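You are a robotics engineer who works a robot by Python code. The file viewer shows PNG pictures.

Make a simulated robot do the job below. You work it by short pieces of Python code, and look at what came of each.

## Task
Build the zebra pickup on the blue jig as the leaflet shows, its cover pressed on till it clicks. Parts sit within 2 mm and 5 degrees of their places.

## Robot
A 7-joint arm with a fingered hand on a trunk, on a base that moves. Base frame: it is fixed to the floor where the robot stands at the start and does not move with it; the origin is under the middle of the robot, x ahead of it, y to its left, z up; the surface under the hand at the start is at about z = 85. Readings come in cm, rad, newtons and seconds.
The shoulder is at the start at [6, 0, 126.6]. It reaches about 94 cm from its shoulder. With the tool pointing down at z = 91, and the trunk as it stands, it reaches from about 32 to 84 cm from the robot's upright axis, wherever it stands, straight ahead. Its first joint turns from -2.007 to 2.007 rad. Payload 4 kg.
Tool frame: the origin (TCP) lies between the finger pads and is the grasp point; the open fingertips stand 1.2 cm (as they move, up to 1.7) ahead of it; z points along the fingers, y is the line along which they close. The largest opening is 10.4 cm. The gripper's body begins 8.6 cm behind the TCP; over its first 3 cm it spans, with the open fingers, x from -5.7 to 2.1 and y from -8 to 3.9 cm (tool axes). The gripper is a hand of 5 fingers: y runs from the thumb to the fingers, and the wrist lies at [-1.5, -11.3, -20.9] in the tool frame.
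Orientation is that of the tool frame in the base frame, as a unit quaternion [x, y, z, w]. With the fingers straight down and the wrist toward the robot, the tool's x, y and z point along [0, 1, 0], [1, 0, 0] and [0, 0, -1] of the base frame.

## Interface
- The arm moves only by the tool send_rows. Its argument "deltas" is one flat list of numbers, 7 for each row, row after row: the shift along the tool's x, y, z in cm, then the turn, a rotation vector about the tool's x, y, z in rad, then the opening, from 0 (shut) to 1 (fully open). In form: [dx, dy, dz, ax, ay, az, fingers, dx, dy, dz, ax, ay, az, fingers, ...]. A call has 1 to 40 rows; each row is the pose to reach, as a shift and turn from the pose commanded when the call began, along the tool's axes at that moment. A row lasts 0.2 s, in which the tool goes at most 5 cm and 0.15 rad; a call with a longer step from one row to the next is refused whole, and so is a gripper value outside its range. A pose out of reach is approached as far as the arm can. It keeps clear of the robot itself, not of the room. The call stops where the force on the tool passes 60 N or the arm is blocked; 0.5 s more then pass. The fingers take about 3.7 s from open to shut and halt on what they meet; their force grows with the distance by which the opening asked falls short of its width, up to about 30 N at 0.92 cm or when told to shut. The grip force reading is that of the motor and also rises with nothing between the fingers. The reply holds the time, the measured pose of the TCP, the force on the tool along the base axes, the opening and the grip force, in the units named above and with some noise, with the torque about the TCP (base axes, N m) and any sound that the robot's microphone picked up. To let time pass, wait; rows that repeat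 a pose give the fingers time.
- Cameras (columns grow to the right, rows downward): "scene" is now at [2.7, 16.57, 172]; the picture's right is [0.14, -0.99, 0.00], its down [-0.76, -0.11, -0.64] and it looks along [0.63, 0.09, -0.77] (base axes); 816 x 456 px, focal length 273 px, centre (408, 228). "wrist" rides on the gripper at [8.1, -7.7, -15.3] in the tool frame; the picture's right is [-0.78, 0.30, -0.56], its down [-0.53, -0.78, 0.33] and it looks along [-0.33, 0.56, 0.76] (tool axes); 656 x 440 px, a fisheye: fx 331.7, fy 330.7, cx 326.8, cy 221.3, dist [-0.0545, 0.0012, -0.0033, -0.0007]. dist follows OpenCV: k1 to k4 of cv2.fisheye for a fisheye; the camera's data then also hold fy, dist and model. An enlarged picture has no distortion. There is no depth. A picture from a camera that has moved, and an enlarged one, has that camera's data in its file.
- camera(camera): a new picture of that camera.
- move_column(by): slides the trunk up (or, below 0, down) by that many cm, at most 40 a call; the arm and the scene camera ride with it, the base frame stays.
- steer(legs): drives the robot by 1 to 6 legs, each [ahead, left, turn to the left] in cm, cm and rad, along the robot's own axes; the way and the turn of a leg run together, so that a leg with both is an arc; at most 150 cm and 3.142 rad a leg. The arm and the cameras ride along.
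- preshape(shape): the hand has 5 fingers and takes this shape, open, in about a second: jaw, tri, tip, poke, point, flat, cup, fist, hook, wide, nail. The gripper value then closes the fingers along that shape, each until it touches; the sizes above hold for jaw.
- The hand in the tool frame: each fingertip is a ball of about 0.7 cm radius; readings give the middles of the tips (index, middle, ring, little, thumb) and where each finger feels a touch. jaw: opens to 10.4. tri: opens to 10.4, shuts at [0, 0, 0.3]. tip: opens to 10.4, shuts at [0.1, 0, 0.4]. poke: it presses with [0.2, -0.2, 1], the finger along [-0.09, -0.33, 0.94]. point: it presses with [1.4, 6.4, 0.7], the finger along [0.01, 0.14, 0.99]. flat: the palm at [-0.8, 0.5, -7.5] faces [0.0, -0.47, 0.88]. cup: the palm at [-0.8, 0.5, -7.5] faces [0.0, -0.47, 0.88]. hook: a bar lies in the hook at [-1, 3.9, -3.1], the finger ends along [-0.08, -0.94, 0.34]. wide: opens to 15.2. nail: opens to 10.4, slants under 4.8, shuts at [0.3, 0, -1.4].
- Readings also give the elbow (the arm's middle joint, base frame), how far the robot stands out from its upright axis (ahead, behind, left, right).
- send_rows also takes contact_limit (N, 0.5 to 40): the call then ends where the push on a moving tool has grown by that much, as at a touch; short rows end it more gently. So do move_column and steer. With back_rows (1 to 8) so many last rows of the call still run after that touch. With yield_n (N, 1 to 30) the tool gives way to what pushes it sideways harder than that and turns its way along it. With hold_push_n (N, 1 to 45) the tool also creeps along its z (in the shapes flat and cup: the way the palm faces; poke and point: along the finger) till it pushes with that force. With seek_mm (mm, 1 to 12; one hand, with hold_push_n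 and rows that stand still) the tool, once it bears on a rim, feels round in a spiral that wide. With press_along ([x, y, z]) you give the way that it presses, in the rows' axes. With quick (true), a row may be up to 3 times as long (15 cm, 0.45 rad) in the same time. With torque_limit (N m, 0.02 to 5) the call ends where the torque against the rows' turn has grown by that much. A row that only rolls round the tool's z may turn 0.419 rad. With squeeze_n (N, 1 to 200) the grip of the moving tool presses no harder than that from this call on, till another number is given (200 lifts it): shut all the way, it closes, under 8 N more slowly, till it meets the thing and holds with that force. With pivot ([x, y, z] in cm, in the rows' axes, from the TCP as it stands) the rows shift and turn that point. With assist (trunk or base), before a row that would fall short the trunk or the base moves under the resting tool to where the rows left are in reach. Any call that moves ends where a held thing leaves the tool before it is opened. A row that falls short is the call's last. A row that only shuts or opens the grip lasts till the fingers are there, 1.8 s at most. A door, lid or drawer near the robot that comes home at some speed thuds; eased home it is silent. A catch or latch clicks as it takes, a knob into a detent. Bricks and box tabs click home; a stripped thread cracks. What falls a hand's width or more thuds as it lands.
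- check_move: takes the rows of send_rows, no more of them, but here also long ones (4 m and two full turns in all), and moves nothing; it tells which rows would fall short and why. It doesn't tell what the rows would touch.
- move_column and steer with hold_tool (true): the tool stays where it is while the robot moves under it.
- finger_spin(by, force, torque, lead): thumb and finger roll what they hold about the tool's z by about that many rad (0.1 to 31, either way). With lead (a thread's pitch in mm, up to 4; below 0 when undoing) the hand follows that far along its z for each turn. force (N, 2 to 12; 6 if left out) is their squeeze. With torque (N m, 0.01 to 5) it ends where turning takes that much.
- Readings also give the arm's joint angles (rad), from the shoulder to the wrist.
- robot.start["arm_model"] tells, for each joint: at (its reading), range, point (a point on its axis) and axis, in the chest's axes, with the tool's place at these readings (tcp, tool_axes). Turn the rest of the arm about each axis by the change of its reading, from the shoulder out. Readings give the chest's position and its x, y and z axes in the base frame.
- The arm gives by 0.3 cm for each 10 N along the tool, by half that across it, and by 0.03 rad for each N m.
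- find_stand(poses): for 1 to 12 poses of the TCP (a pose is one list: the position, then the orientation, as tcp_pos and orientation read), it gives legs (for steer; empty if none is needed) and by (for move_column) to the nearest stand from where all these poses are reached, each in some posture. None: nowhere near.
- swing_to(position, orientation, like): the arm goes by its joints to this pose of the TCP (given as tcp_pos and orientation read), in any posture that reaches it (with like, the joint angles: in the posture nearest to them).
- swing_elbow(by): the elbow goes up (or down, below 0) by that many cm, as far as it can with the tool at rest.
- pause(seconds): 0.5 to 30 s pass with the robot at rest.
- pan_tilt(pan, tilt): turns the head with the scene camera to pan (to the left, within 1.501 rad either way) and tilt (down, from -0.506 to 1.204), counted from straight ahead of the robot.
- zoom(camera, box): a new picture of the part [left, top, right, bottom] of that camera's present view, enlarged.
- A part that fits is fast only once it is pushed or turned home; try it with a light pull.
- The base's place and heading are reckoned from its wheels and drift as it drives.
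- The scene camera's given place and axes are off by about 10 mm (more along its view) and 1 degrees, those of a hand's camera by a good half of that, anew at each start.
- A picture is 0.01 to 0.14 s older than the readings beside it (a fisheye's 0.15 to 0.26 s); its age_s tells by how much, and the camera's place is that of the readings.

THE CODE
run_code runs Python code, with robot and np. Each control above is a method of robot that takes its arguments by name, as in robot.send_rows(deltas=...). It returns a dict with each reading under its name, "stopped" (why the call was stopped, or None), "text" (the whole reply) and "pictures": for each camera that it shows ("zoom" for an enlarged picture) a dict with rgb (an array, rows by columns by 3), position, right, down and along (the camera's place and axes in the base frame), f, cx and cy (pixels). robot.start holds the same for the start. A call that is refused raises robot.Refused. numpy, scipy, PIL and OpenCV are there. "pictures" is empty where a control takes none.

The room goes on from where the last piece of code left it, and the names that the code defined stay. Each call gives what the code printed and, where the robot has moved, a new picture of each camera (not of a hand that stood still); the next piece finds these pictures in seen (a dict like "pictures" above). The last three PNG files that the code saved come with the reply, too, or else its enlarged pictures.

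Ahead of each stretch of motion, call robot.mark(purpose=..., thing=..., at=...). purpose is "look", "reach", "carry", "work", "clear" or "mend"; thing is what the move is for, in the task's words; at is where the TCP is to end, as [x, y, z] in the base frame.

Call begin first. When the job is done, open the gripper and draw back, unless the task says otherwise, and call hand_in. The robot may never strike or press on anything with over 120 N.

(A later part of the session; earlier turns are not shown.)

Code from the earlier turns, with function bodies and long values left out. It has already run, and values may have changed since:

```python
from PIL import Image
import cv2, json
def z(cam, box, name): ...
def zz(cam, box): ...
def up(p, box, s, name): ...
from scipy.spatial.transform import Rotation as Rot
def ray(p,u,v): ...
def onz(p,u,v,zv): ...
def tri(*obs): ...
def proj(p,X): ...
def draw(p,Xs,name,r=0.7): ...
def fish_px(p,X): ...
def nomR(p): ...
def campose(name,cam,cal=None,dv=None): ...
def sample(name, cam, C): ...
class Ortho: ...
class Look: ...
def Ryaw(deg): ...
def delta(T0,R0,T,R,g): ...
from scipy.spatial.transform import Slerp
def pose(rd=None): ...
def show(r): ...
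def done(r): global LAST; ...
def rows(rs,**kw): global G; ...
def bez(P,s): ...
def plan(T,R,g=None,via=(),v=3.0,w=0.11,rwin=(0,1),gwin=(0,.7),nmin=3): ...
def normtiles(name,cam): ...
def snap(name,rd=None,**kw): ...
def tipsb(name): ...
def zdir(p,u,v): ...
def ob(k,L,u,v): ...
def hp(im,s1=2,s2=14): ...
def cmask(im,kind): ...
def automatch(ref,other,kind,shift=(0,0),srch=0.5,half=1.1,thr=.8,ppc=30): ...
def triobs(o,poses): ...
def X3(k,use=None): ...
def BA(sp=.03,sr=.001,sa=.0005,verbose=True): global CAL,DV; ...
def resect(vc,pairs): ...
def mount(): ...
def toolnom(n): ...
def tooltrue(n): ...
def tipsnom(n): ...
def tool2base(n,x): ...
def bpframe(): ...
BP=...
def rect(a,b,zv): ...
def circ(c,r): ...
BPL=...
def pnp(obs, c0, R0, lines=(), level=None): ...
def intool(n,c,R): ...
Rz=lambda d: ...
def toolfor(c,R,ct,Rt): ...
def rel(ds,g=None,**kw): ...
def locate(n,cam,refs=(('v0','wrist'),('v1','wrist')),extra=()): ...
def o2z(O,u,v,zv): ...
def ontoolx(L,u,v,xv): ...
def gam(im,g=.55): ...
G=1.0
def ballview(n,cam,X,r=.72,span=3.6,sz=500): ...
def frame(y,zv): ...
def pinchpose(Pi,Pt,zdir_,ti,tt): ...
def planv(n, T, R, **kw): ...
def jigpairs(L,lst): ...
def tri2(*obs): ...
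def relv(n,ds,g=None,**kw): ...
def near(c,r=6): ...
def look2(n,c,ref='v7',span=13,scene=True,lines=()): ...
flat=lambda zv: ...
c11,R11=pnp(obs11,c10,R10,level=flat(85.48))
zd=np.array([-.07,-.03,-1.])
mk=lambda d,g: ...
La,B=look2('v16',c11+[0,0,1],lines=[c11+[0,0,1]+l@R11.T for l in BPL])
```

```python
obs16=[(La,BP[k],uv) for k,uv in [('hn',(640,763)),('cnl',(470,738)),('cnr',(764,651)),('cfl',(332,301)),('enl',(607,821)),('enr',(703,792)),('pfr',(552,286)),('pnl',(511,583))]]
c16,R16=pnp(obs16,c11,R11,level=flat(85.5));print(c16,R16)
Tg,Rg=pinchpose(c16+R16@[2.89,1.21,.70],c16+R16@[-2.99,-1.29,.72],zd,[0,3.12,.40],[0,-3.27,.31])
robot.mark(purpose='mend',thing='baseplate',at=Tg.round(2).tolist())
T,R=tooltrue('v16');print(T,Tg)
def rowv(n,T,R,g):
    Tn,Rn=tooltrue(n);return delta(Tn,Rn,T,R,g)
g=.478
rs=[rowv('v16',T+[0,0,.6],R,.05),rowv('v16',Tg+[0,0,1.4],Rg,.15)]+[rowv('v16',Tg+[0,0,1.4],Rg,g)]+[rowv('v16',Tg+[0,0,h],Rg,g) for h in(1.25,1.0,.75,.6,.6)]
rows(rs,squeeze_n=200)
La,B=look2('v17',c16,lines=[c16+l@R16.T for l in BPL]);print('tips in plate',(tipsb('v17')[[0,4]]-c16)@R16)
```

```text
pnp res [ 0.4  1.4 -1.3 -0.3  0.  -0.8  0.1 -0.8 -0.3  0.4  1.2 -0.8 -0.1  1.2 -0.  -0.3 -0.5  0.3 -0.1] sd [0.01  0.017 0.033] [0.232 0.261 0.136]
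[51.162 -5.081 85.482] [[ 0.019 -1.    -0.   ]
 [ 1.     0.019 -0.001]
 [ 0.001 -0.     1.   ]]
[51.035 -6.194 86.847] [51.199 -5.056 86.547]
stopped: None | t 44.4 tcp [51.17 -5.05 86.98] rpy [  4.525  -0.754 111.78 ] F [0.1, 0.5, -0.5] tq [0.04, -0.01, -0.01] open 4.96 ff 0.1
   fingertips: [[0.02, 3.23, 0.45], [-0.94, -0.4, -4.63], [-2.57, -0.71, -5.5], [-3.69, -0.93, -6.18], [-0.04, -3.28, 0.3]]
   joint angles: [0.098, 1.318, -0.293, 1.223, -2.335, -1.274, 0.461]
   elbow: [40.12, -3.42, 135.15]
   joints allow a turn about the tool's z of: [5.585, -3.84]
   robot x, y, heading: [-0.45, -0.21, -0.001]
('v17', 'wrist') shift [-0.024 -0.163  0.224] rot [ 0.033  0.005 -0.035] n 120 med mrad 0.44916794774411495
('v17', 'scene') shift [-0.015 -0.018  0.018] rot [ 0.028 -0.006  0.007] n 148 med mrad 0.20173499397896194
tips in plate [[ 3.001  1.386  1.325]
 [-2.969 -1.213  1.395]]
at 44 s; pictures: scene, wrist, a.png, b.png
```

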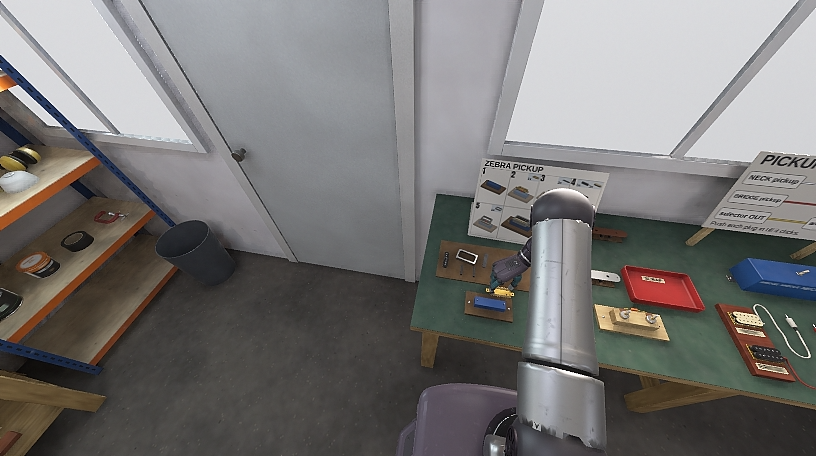

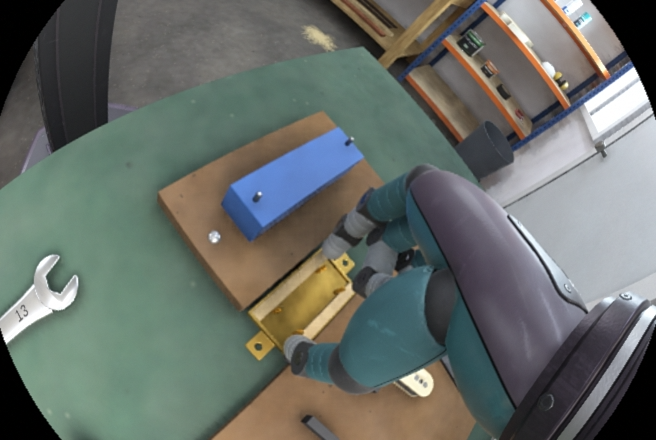

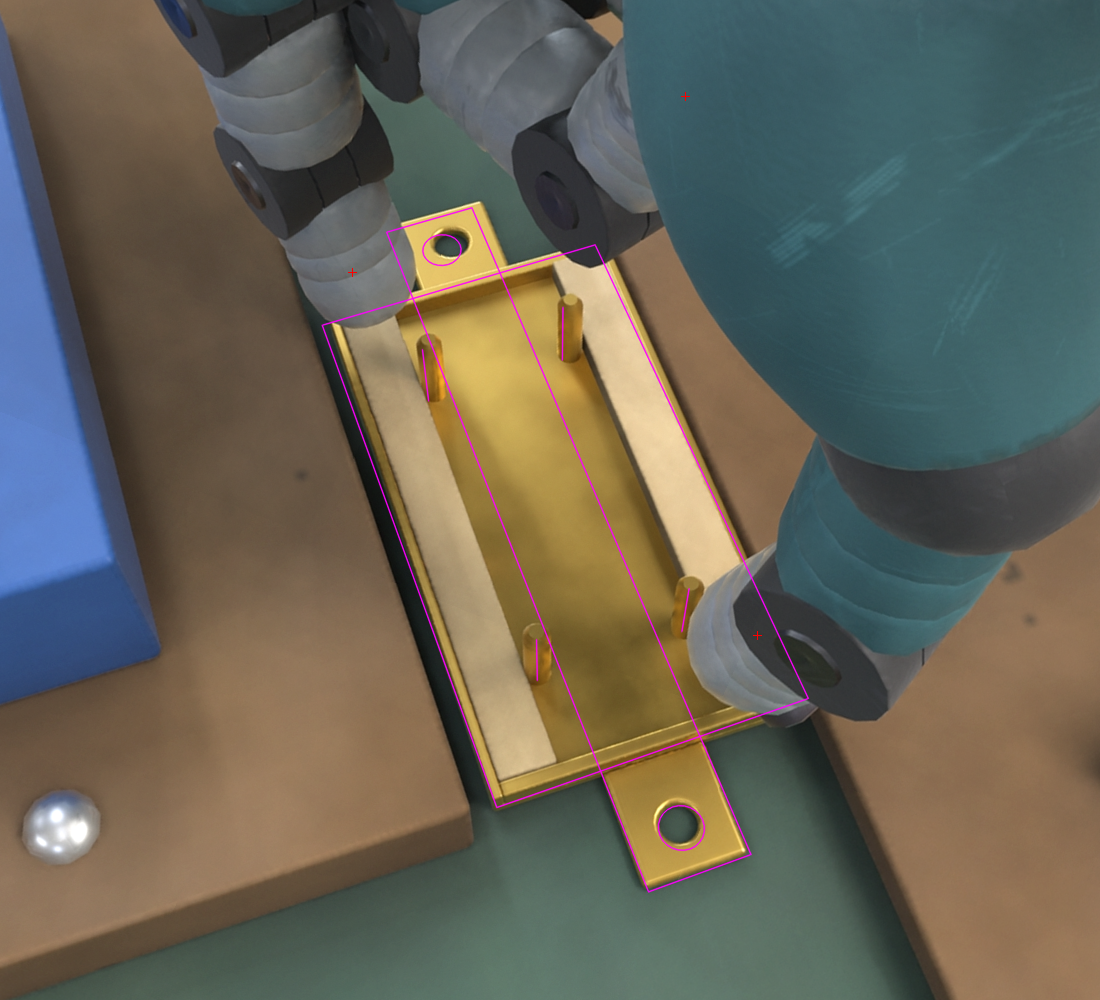

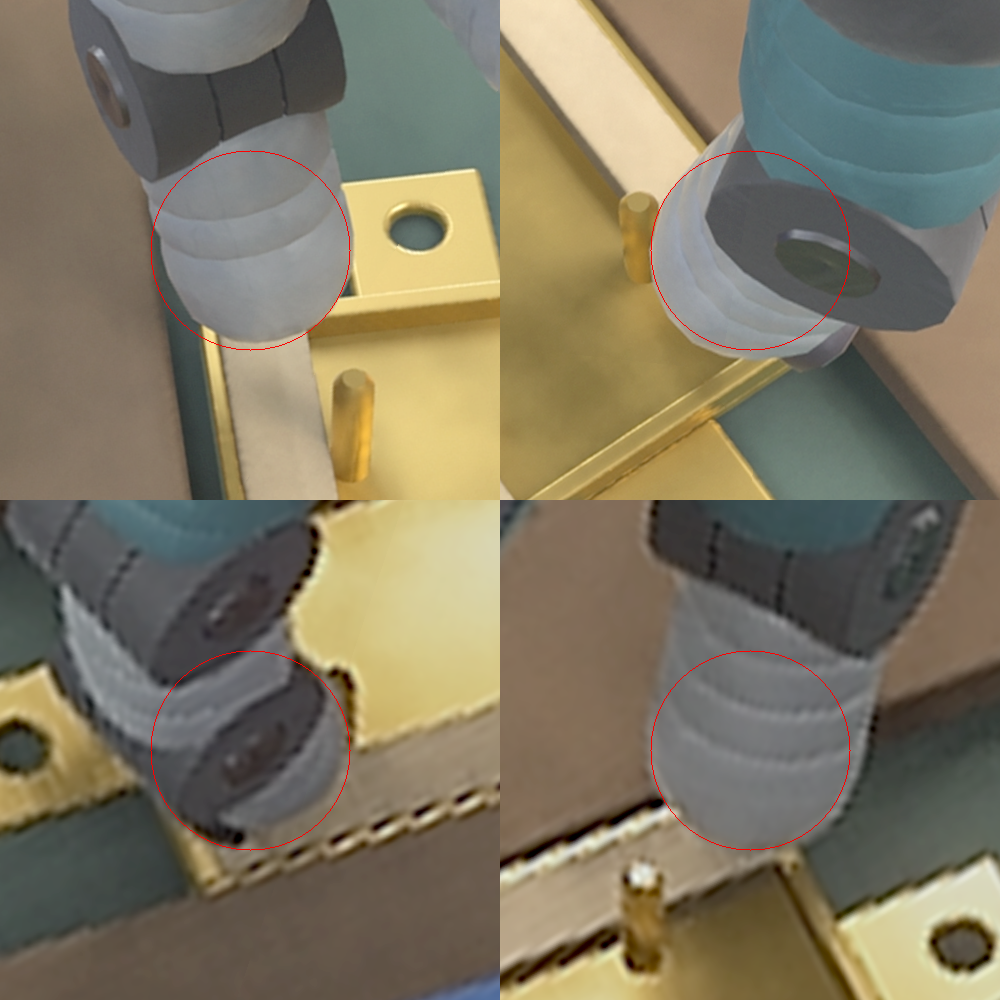

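```python
obs17=[(La,BP[k],uv) for k,uv in [('hf',(451,242)),('hn',(679,823)),('cnl',(495,801)),('efr',(482,201)),('enl',(645,886)),('enr',(747,851)),('pfl',(430,341)),('pfr',(570,300)),('pnl',(535,631)),('pnr',(691,583))]]
c17,R17=pnp(obs17,c16,R16,level=flat(85.5));print(c17,R17)
Xi,e1=tri2((B[0][0],(257,248)),(B[2][0],(258,256)));Xt,e2=tri2((B[1][0],(255,253)),(B[3][0],(254,241)))
print((Xi-c17)@R17,e1,(Xt-c17)@R17,e2)
T,R=tooltrue('v17');ti,tt=(Xi-T)@R,(Xt-T)@R;print(ti,tt)
print('read',(tipsb('v17')[[0,4]]-c17)@R17)
print('board edge',(La.onz(468,806,86.2)-c17)@R17,'tray',(La.onz(880,860,85.66)-c17)@R17)
```

```text
pnp res [ 0.4  0.4 -0.1 -0.1 -0.6 -1.9  0.2 -0.3 -0.3  0.3  1.  -0.1 -1.3 -0.4 -0.   0.8  1.6  0.8 -0.7  0.6  0.6  0.1 -0.2] sd [0.008 0.014 0.03 ] [0.194 0.25  0.096]
[51.234 -5.041 85.52 ] [[ 0.038 -0.999 -0.001]
 [ 0.999  0.038 -0.   ]
 [ 0.    -0.001  1.   ]]
[2.931 1.468 1.298] [0.005, 0.113] [-3.043 -1.206  1.397] [0.001, 0.026]
[-0.022  3.212  0.437] [-0.019 -3.332  0.26 ]
read [[ 2.93   1.515  1.289]
 [-2.988 -1.201  1.356]]
board edge [-3.543  2.162  0.683] tray [-5.32  -1.77   0.142]
at 44 s; pictures: none, as the robot has not moved
```

```python
R=tooltrue('v17')[1];g0=G
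mk=lambda d,g:list(R.T@R17@np.array(d,float))+[0,0,0,g]
rows([mk([.13,-.09,-.2],g0),mk([.14,-.1,-.4],g0),mk([.14,-.1,-.52],g0),mk([.14,-.1,-.6],g0),mk([.14,-.1,-.66],g0),mk([.14,-.1,-.72],g0)],contact_limit=2)
rows([mk([0,0,0],0),mk([0,0,0],0)],squeeze_n=3)
La,B=look2('v18',c17,lines=[c17+l@R17.T for l in BPL]);print('tips in plate',(tipsb('v18')[[0,4]]-c17)@R17)
```

```text
stopped: stopped in row 4: the force on the tool changed by as much as was asked; the commanded pose now lies on the row's line, as far along as the tool got | t 45.8 tcp [51.23 -4.87 86.86] rpy [  4.525  -0.754 111.78 ] F [-0.9, 0.5, -0.7] tq [0.0, 0.0, -0.01] open 4.95 ff 0.1
   fingertips: [[0.02, 3.23, 0.45], [-0.94, -0.4, -4.63], [-2.57, -0.71, -5.5], [-3.69, -0.93, -6.18], [-0.04, -3.28, 0.3]]
   joint angles: [0.096, 1.325, -0.293, 1.218, -2.334, -1.272, 0.463]
   elbow: [39.67, -3.15, 134.95]
   joints allow a turn about the tool's z of: [5.585, -3.84]
   robot x, y, heading: [-0.45, -0.21, -0.001]
   stopped in row 4: the force on the tool changed by as much as was asked; the commanded pose now lies on the row's line, as far along as the tool got
stopped: None | t 47.0 tcp [51.12 -4.76 86.86] rpy [  4.525  -0.754 111.78 ] F [0.3, 0.4, 1.8] tq [0.02, 0.0, 0.02] open 4.08 ff 3.1
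   mean force: [-0.1, -0.24, 0.64]
   fingertips: [[-0.05, 2.71, 0.43], [-0.86, -0.42, -5.24], [-2.47, -0.68, -5.99], [-3.58, -0.84, -6.58], [0.02, -2.92, 0.27]]
   touch: [[-0.06, 2.35, 0.69], -, -, -, [0.02, -2.35, 0.62]]
   joint angles: [0.096, 1.323, -0.293, 1.218, -2.334, -1.272, 0.463]
   elbow: [40.0, -3.22, 135.15]
   joints allow a turn about the tool's z of: [5.585, -3.84]
   robot x, y, heading: [-0.45, -0.21, -0.001]
('v18', 'wrist') shift [ 0.053  0.    -0.075] rot [ 0.008 -0.031 -0.024] n 129 med mrad 0.5264217645985095
('v18', 'scene') shift [-0.008 -0.054  0.031] rot [ 0.046 -0.001  0.015] n 146 med mrad 0.18368883283580653
tips in plate [[ 2.641  1.094  0.921]
 [-2.528 -1.143  1.02 ]]
at 47 s; pictures: scene, wrist, a.png, b.png
```

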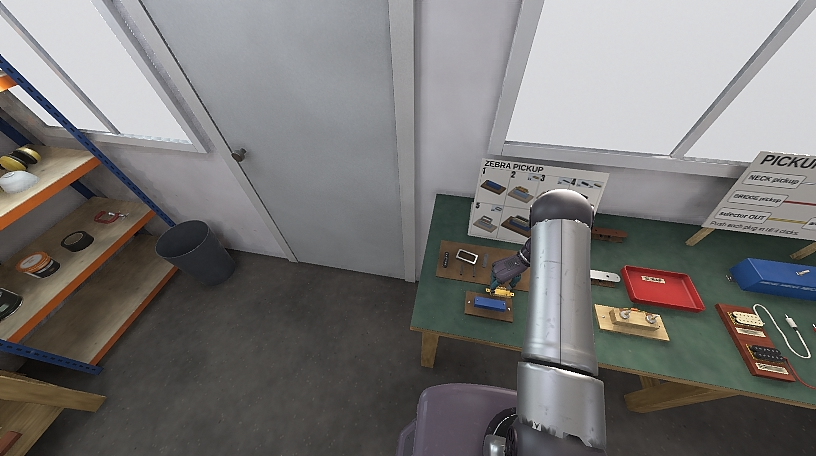

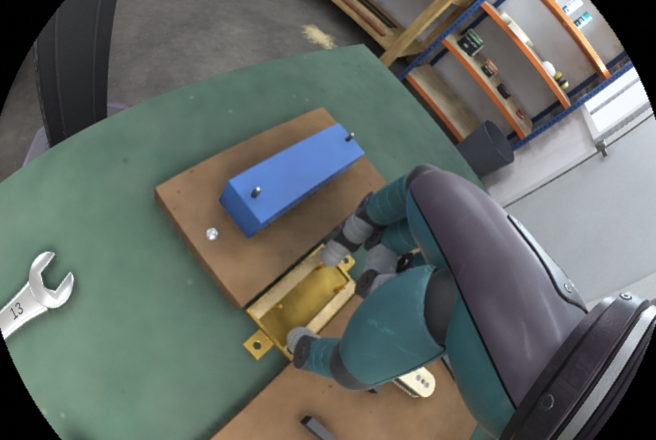

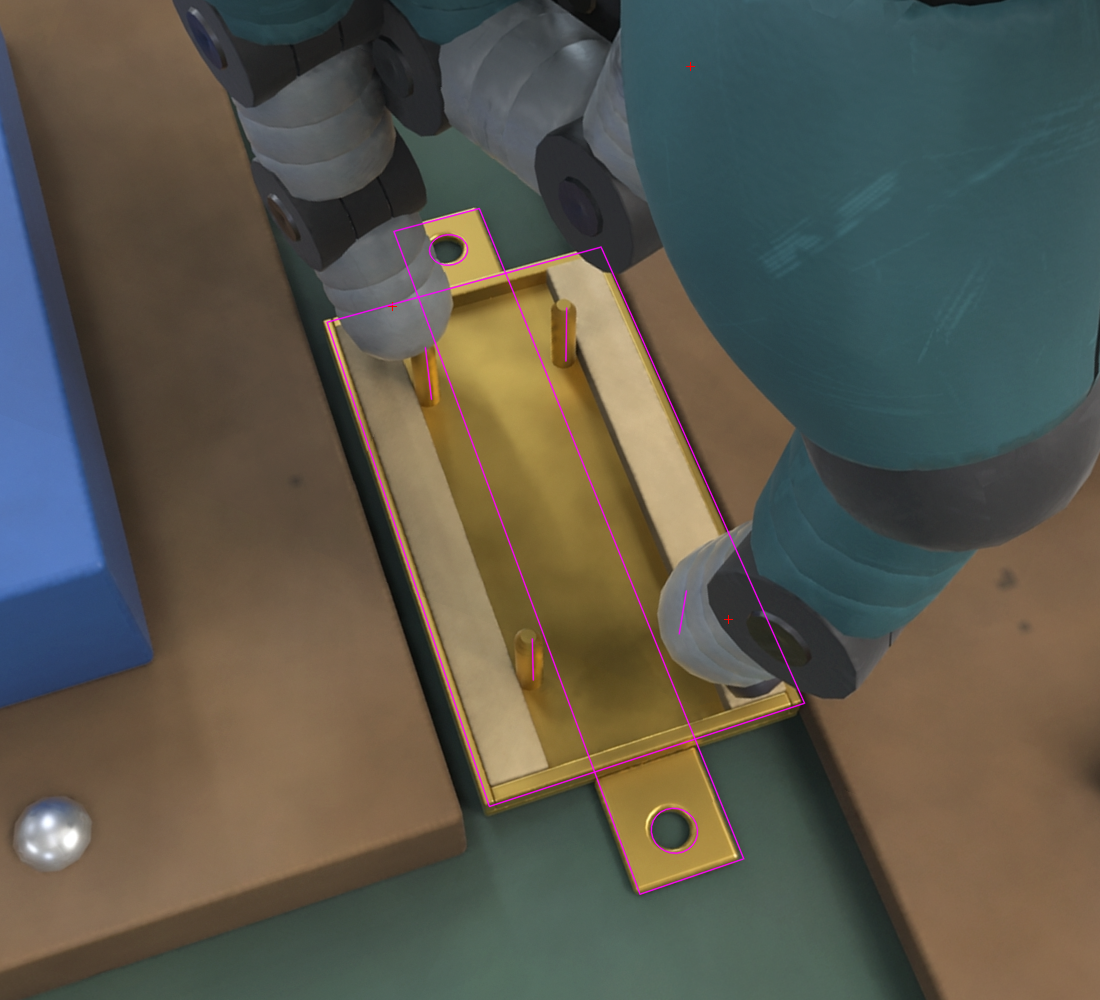

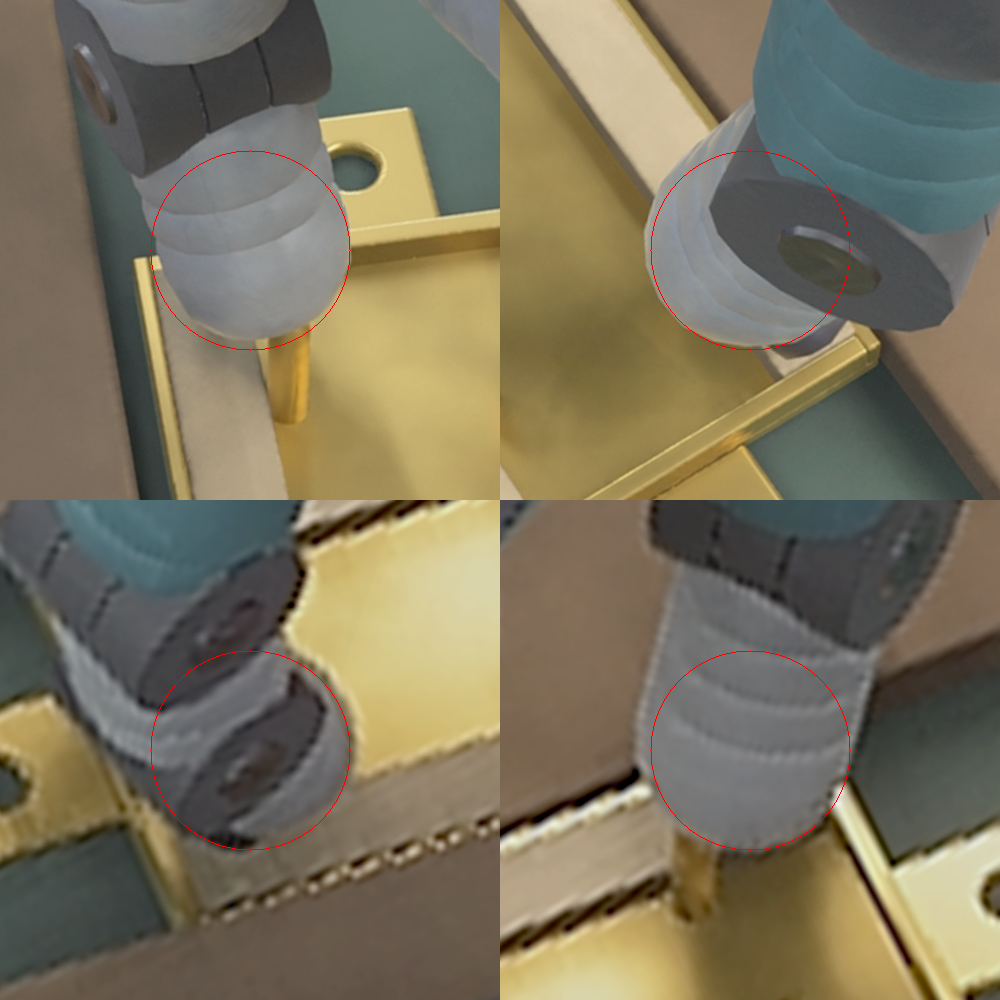

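```python
g=.455
rows([mk([0,0,0],g),mk([-.03,0,-.18],g),mk([-.03,0,-.32],g),mk([-.03,0,-.34],g),mk([-.03,0,-.34],g),mk([-.03,0,-.34],0),mk([-.03,0,-.34],0)],squeeze_n=3)
La,B=look2('v19',c17,lines=[c17+l@R17.T for l in BPL]);print('tips in plate',(tipsb('v19')[[0,4]]-c17)@R17)
```

```text
stopped: None | t 49.4 tcp [51.27 -5.02 86.77] rpy [  4.477  -0.395 111.795] F [-0.2, -0.2, 9.6] tq [-0.26, -0.15, -0.01] open 4.06 ff 3.3
   mean force: [0.13, -0.25, 9.51]
   fingertips: [[-0.05, 2.71, 0.43], [-0.94, -0.48, -5.19], [-2.51, -0.73, -5.88], [-3.66, -0.77, -6.48], [0.01, -3.03, 0.33]]
   touch: [[0.13, 2.24, 0.65], -, -, -, [-0.45, -3.05, 0.98]]
   joint angles: [0.094, 1.325, -0.297, 1.216, -2.332, -1.265, 0.463]
   elbow: [39.4, -3.37, 134.98]
   joints allow a turn about the tool's z of: [5.585, -3.84]
   robot x, y, heading: [-0.45, -0.21, -0.001]
('v19', 'wrist') shift [ 0.06  -0.104 -0.033] rot [-0.019 -0.051 -0.034] n 127 med mrad 0.5232621064471537
('v19', 'scene') shift [-0.    -0.074  0.033] rot [0.059 0.003 0.019] n 150 med mrad 0.18277213866191824
tips in plate [[ 2.5    0.997  0.815]
 [-2.766 -1.289  0.903]]
at 49 s; pictures: scene, wrist, a.png, b.png
```

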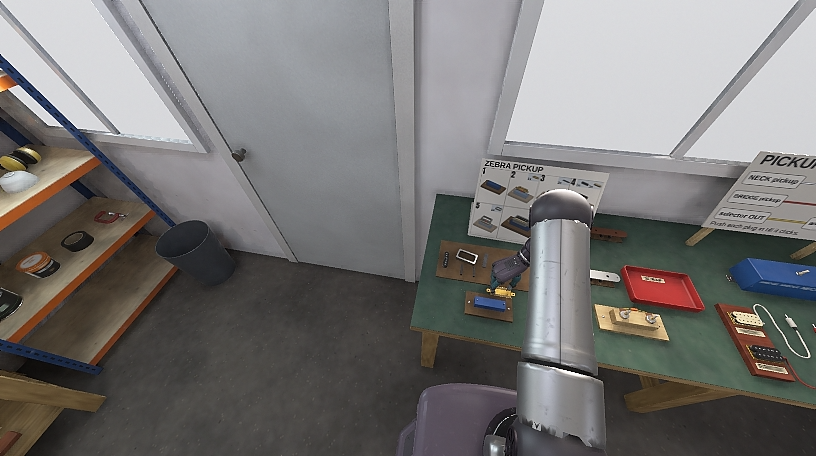

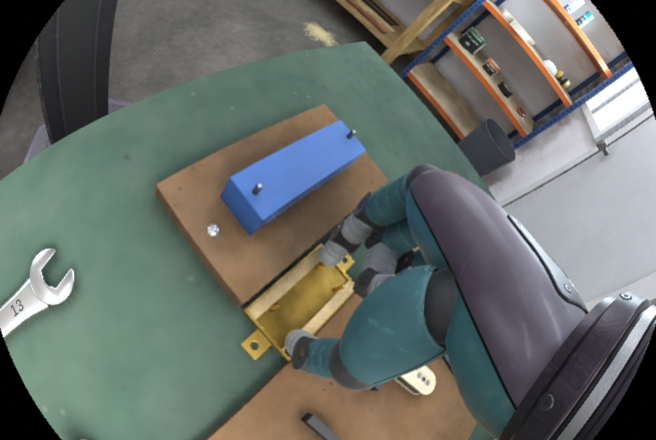

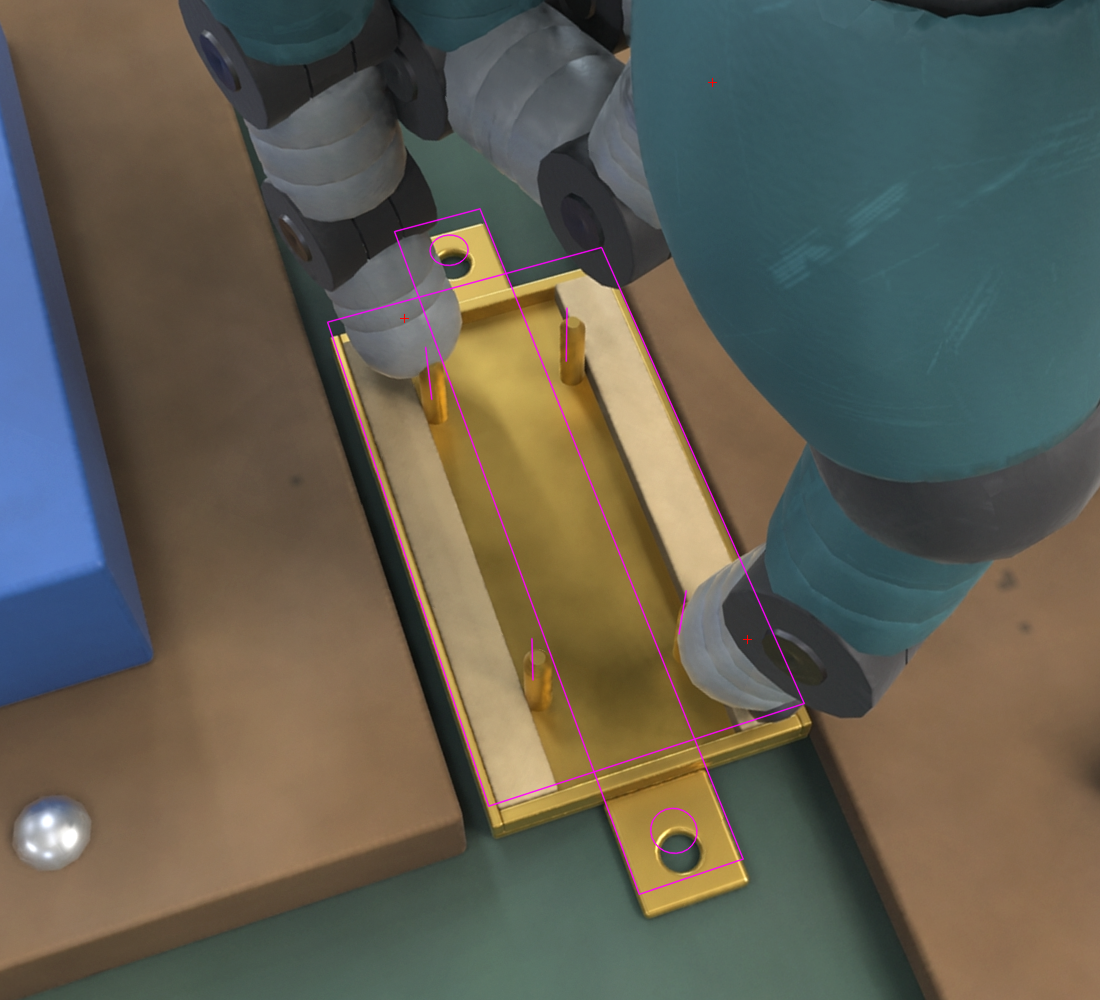

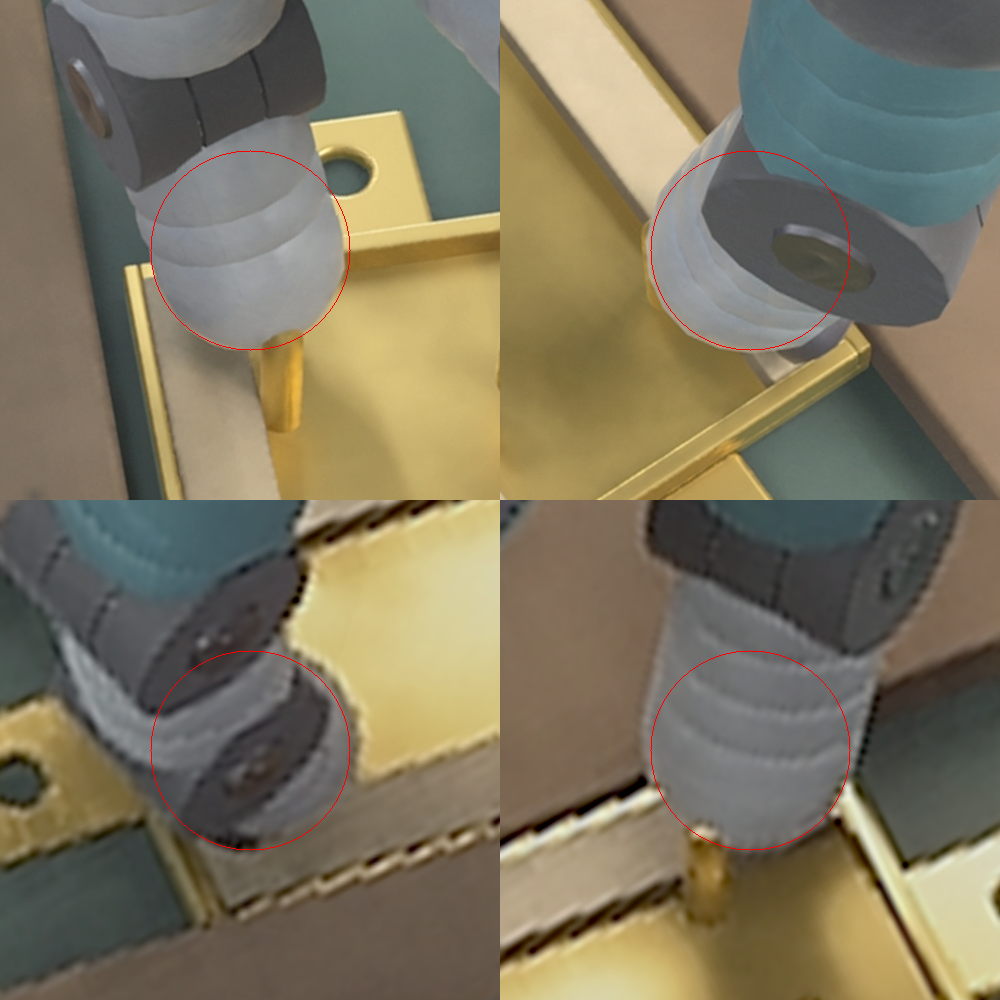

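```python
robot.mark(purpose='carry',thing='baseplate',at=[45.3,-.8,90.2])
rows([mk([0,0,.15],0),mk([0,0.02,.3],0),mk([0,.08,.45],0),mk([0,.12,.62],0),mk([0,.14,.75],0),mk([0,.14,.8],0)])
La,B=look2('v20',c17,lines=[c17+l@R17.T for l in BPL]);print('tips in plate',(tipsb('v20')[[0,4]]-c17)@R17)
```

```text
stopped: None | t 51.2 tcp [51.1  -5.06 87.35] rpy [  4.523  -0.758 111.893] F [1.3, 0.6, 2.1] tq [0.02, 0.02, 0.03] open 2.87 ff 3.5
   fingertips: [[0.0, 1.99, 0.4], [-0.9, -0.32, -5.33], [-2.55, -0.64, -6.09], [-3.56, -0.67, -6.52], [-0.12, -2.15, 0.26]]
   touch: [[0.34, 2.13, 1.08], -, -, -, [0.19, -2.36, 1.04]]
   joint angles: [0.094, 1.314, -0.298, 1.223, -2.334, -1.278, 0.463]
   elbow: [39.68, -3.07, 135.27]
   joints allow a turn about the tool's z of: [5.585, -3.84]
   robot x, y, heading: [-0.45, -0.21, -0.001]
('v20', 'wrist') shift [ 0.017 -0.138 -0.16 ] rot [-0.02  -0.119  0.065] n 114 med mrad 0.6215671819517058
('v20', 'scene') shift [ 0.021 -0.092  0.077] rot [0.074 0.025 0.017] n 144 med mrad 0.19975644710226892
tips in plate [[ 1.88   0.88   1.325]
 [-1.849 -0.925  1.406]]
at 51 s; pictures: scene, wrist, a.png, b.png
```

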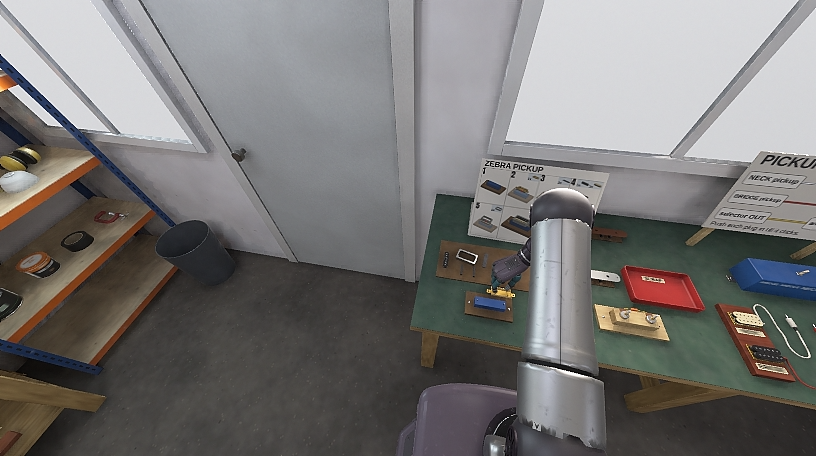

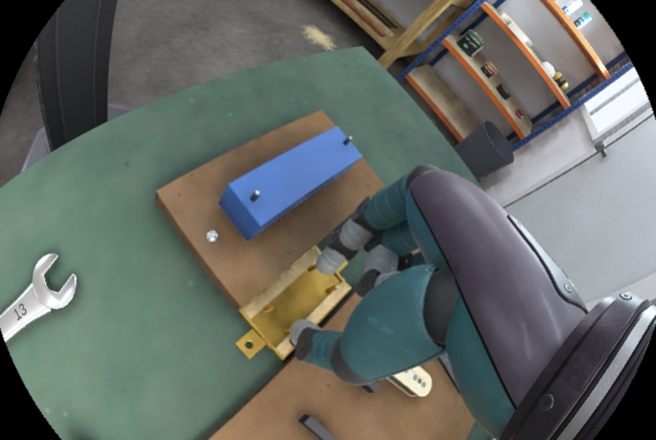

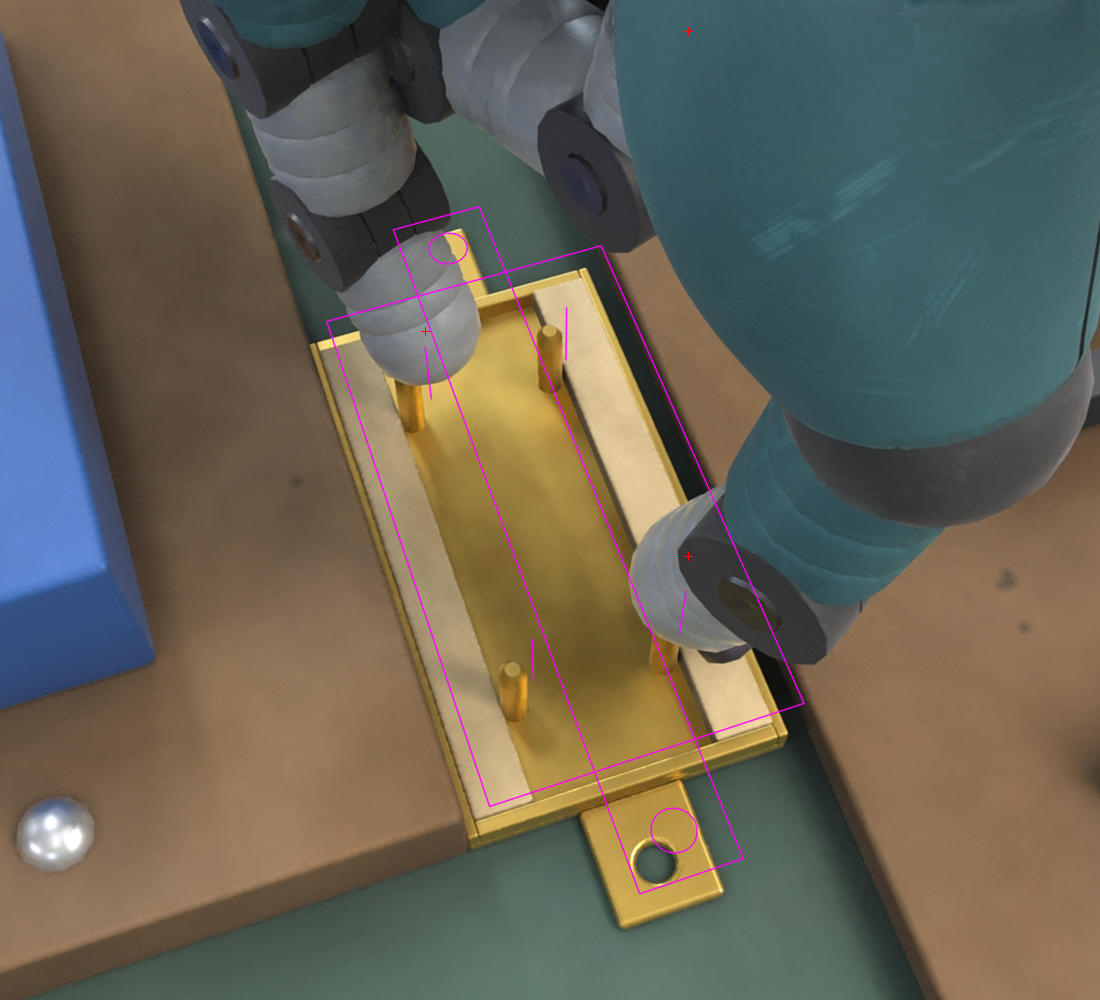

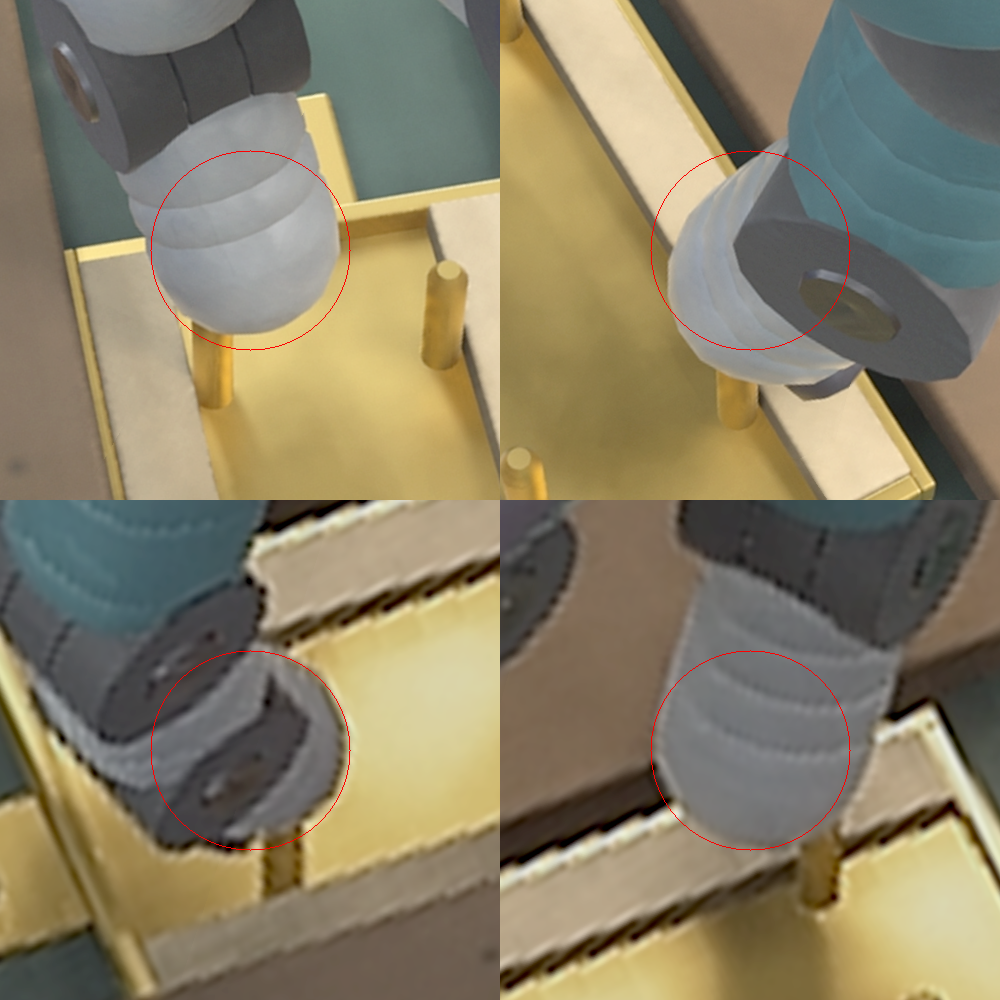

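```python
obs20=[(La,BP[k],uv) for k,uv in [('hn',(655,862)),('cnl',(470,838)),('cnr',(788,733)),('cfl',(309,345)),('cfr',(586,268)),('enl',(621,925)),('enr',(723,890)),('pfr',(549,330)),('pnl',(512,669))]]
c20,R20=pnp(obs20,c17,R17,level=flat(85.5));print(c20,R20)
def grid(O,name):
    im=O.rgb.copy()
    for x in range(int(O.c[0]-O.h/2/O.ppc)+1,int(O.c[0]+O.h/2/O.ppc)+1):
        if x%2==0:
            v=int(O.h/2-(x-O.c[0])*O.ppc);cv2.line(im,(0,v),(O.w,v),(200,200,200),1);cv2.putText(im,str(x),(2,v-2),0,.45,(255,255,0),1)
    for y in range(int(O.c[1]-O.w/2/O.ppc),int(O.c[1]+O.w/2/O.ppc)+1):
        if y%2==0:
            u=int(O.w/2-(y-O.c[1])*O.ppc);cv2.line(im,(u,0),(u,O.h),(200,200,200),1);cv2.putText(im,str(y),(u+2,12),0,.45,(255,255,0),1)
    Image.fromarray(im).save(name)
grid(Ortho('v0','wrist',[47,-12,85.1],(30,26),32),'a.png')
grid(Ortho('v20','wrist',[47,-12,85.1],(30,26),32),'b.png')
```

```text
pnp res [ 0.4 -0.6 -0.7 -0.7 -1.  -0.1 -0.1 -0.7 -0.2 -0.3 -0.7  0.9  1.9  0.1  0.2  1.6  0.1 -0.3 -0.1  0.1 -0.3] sd [0.008 0.013 0.03 ] [0.219 0.248 0.104]
[50.924 -5.285 85.497] [[ 0.04  -0.999 -0.001]
 [ 0.999  0.04  -0.   ]
 [ 0.    -0.001  1.   ]]
at 51 s; pictures: a.png, b.png
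```

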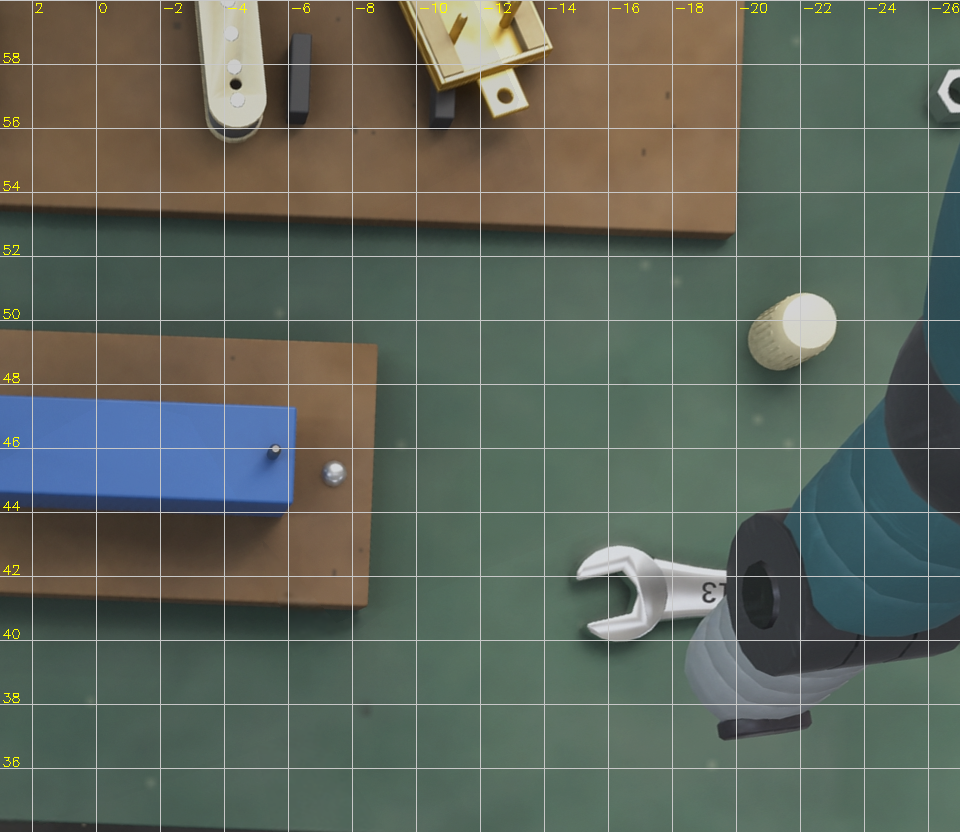

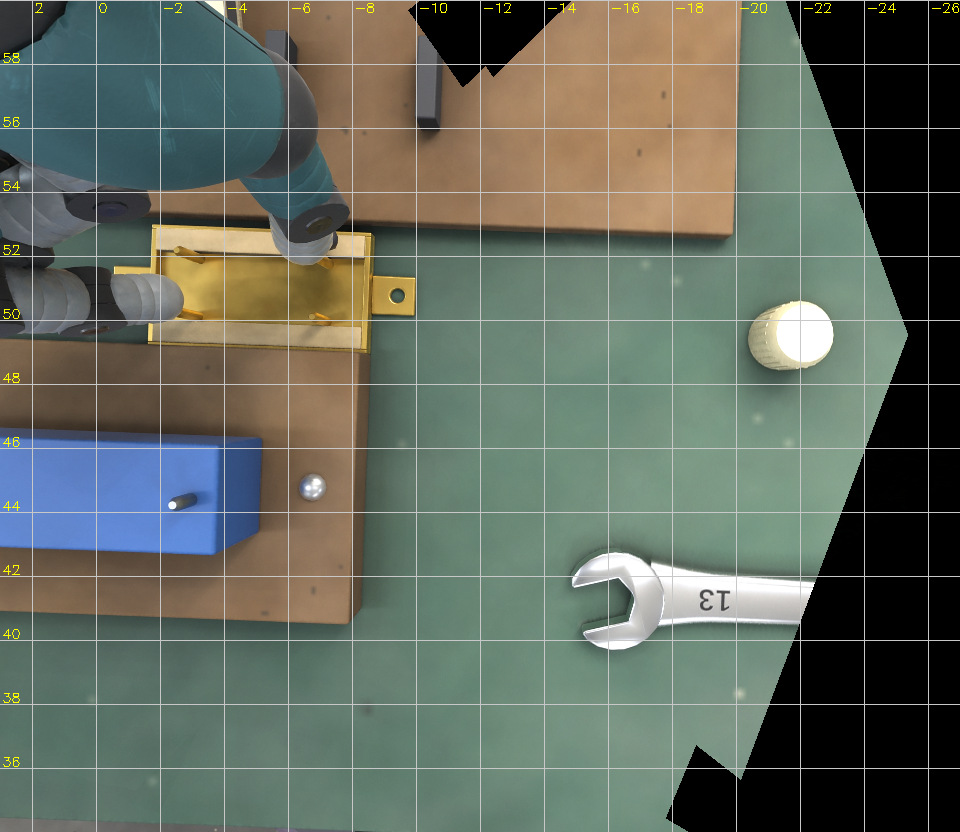

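```python
R20=Rz(87.7)
g=.18;ti_,tt_=[.15,1.58,.28],[0,-1.72,.16]
Tg,Rg=pinchpose(c20+R20@[1.78,-.04,.62],c20+R20@[-1.52,-.04,.72],[0,0,-1.],ti_,tt_)
robot.mark(purpose='mend',thing='baseplate',at=[47.6,-13.5,86.4])
T,R=tooltrue('v20')
rs=[rowv('v20',T+[0,0,.3],R,.28),rowv('v20',T+[0,0,.55],R,.28)]
sl=Slerp([0,1],Rot.from_matrix([R,Rg]));A=T+[0,0,.55];Bq=Tg+[0,0,.9]
for s in(.2,.5,.8,1): rs.append(rowv('v20',A+(Bq-A)*s,sl(s).as_matrix(),g))
rs+=[rowv('v20',Tg+[0,0,h],Rg,g) for h in(.6,.4,.4)]
rows(rs,squeeze_n=200)
La,B=look2('v21',c20,lines=[c20+l@R20.T for l in BPL]);print('tips in plate',(tipsb('v21')[[0,4]]-c20)@R20)
```

```text
stopped: None | t 53.2 tcp [51.02 -5.22 86.77] rpy [ 0.133 -0.454 85.414] F [-0.5, -0.2, 0.5] tq [0.03, -0.01, 0.01] open 1.58 ff 0.0
   fingertips: [[-0.01, 1.64, 0.39], [-0.89, -0.45, -4.72], [-2.49, -0.76, -5.51], [-3.6, -0.79, -6.04], [-0.03, -1.68, 0.33]]
   joint angles: [0.176, 1.227, -0.246, 1.47, -2.028, -1.023, 0.48]
   elbow: [38.19, -5.72, 138.26]
   joints allow a turn about the tool's z of: [2.443, -4.189]
   robot x, y, heading: [-0.45, -0.21, -0.001]
('v21', 'wrist') shift [ 0.039 -0.107  0.126] rot [-0.065 -0.055  0.016] n 147 med mrad 0.3953698911841177
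('v21', 'scene') shift [-0.05  -0.034  0.003] rot [ 0.037 -0.028  0.016] n 178 med mrad 0.16791859961980085
tips in plate [[ 1.853 -0.236  1.007]
 [-1.465 -0.117  1.042]]
at 53 s; pictures: scene, wrist, a.png, b.png
```

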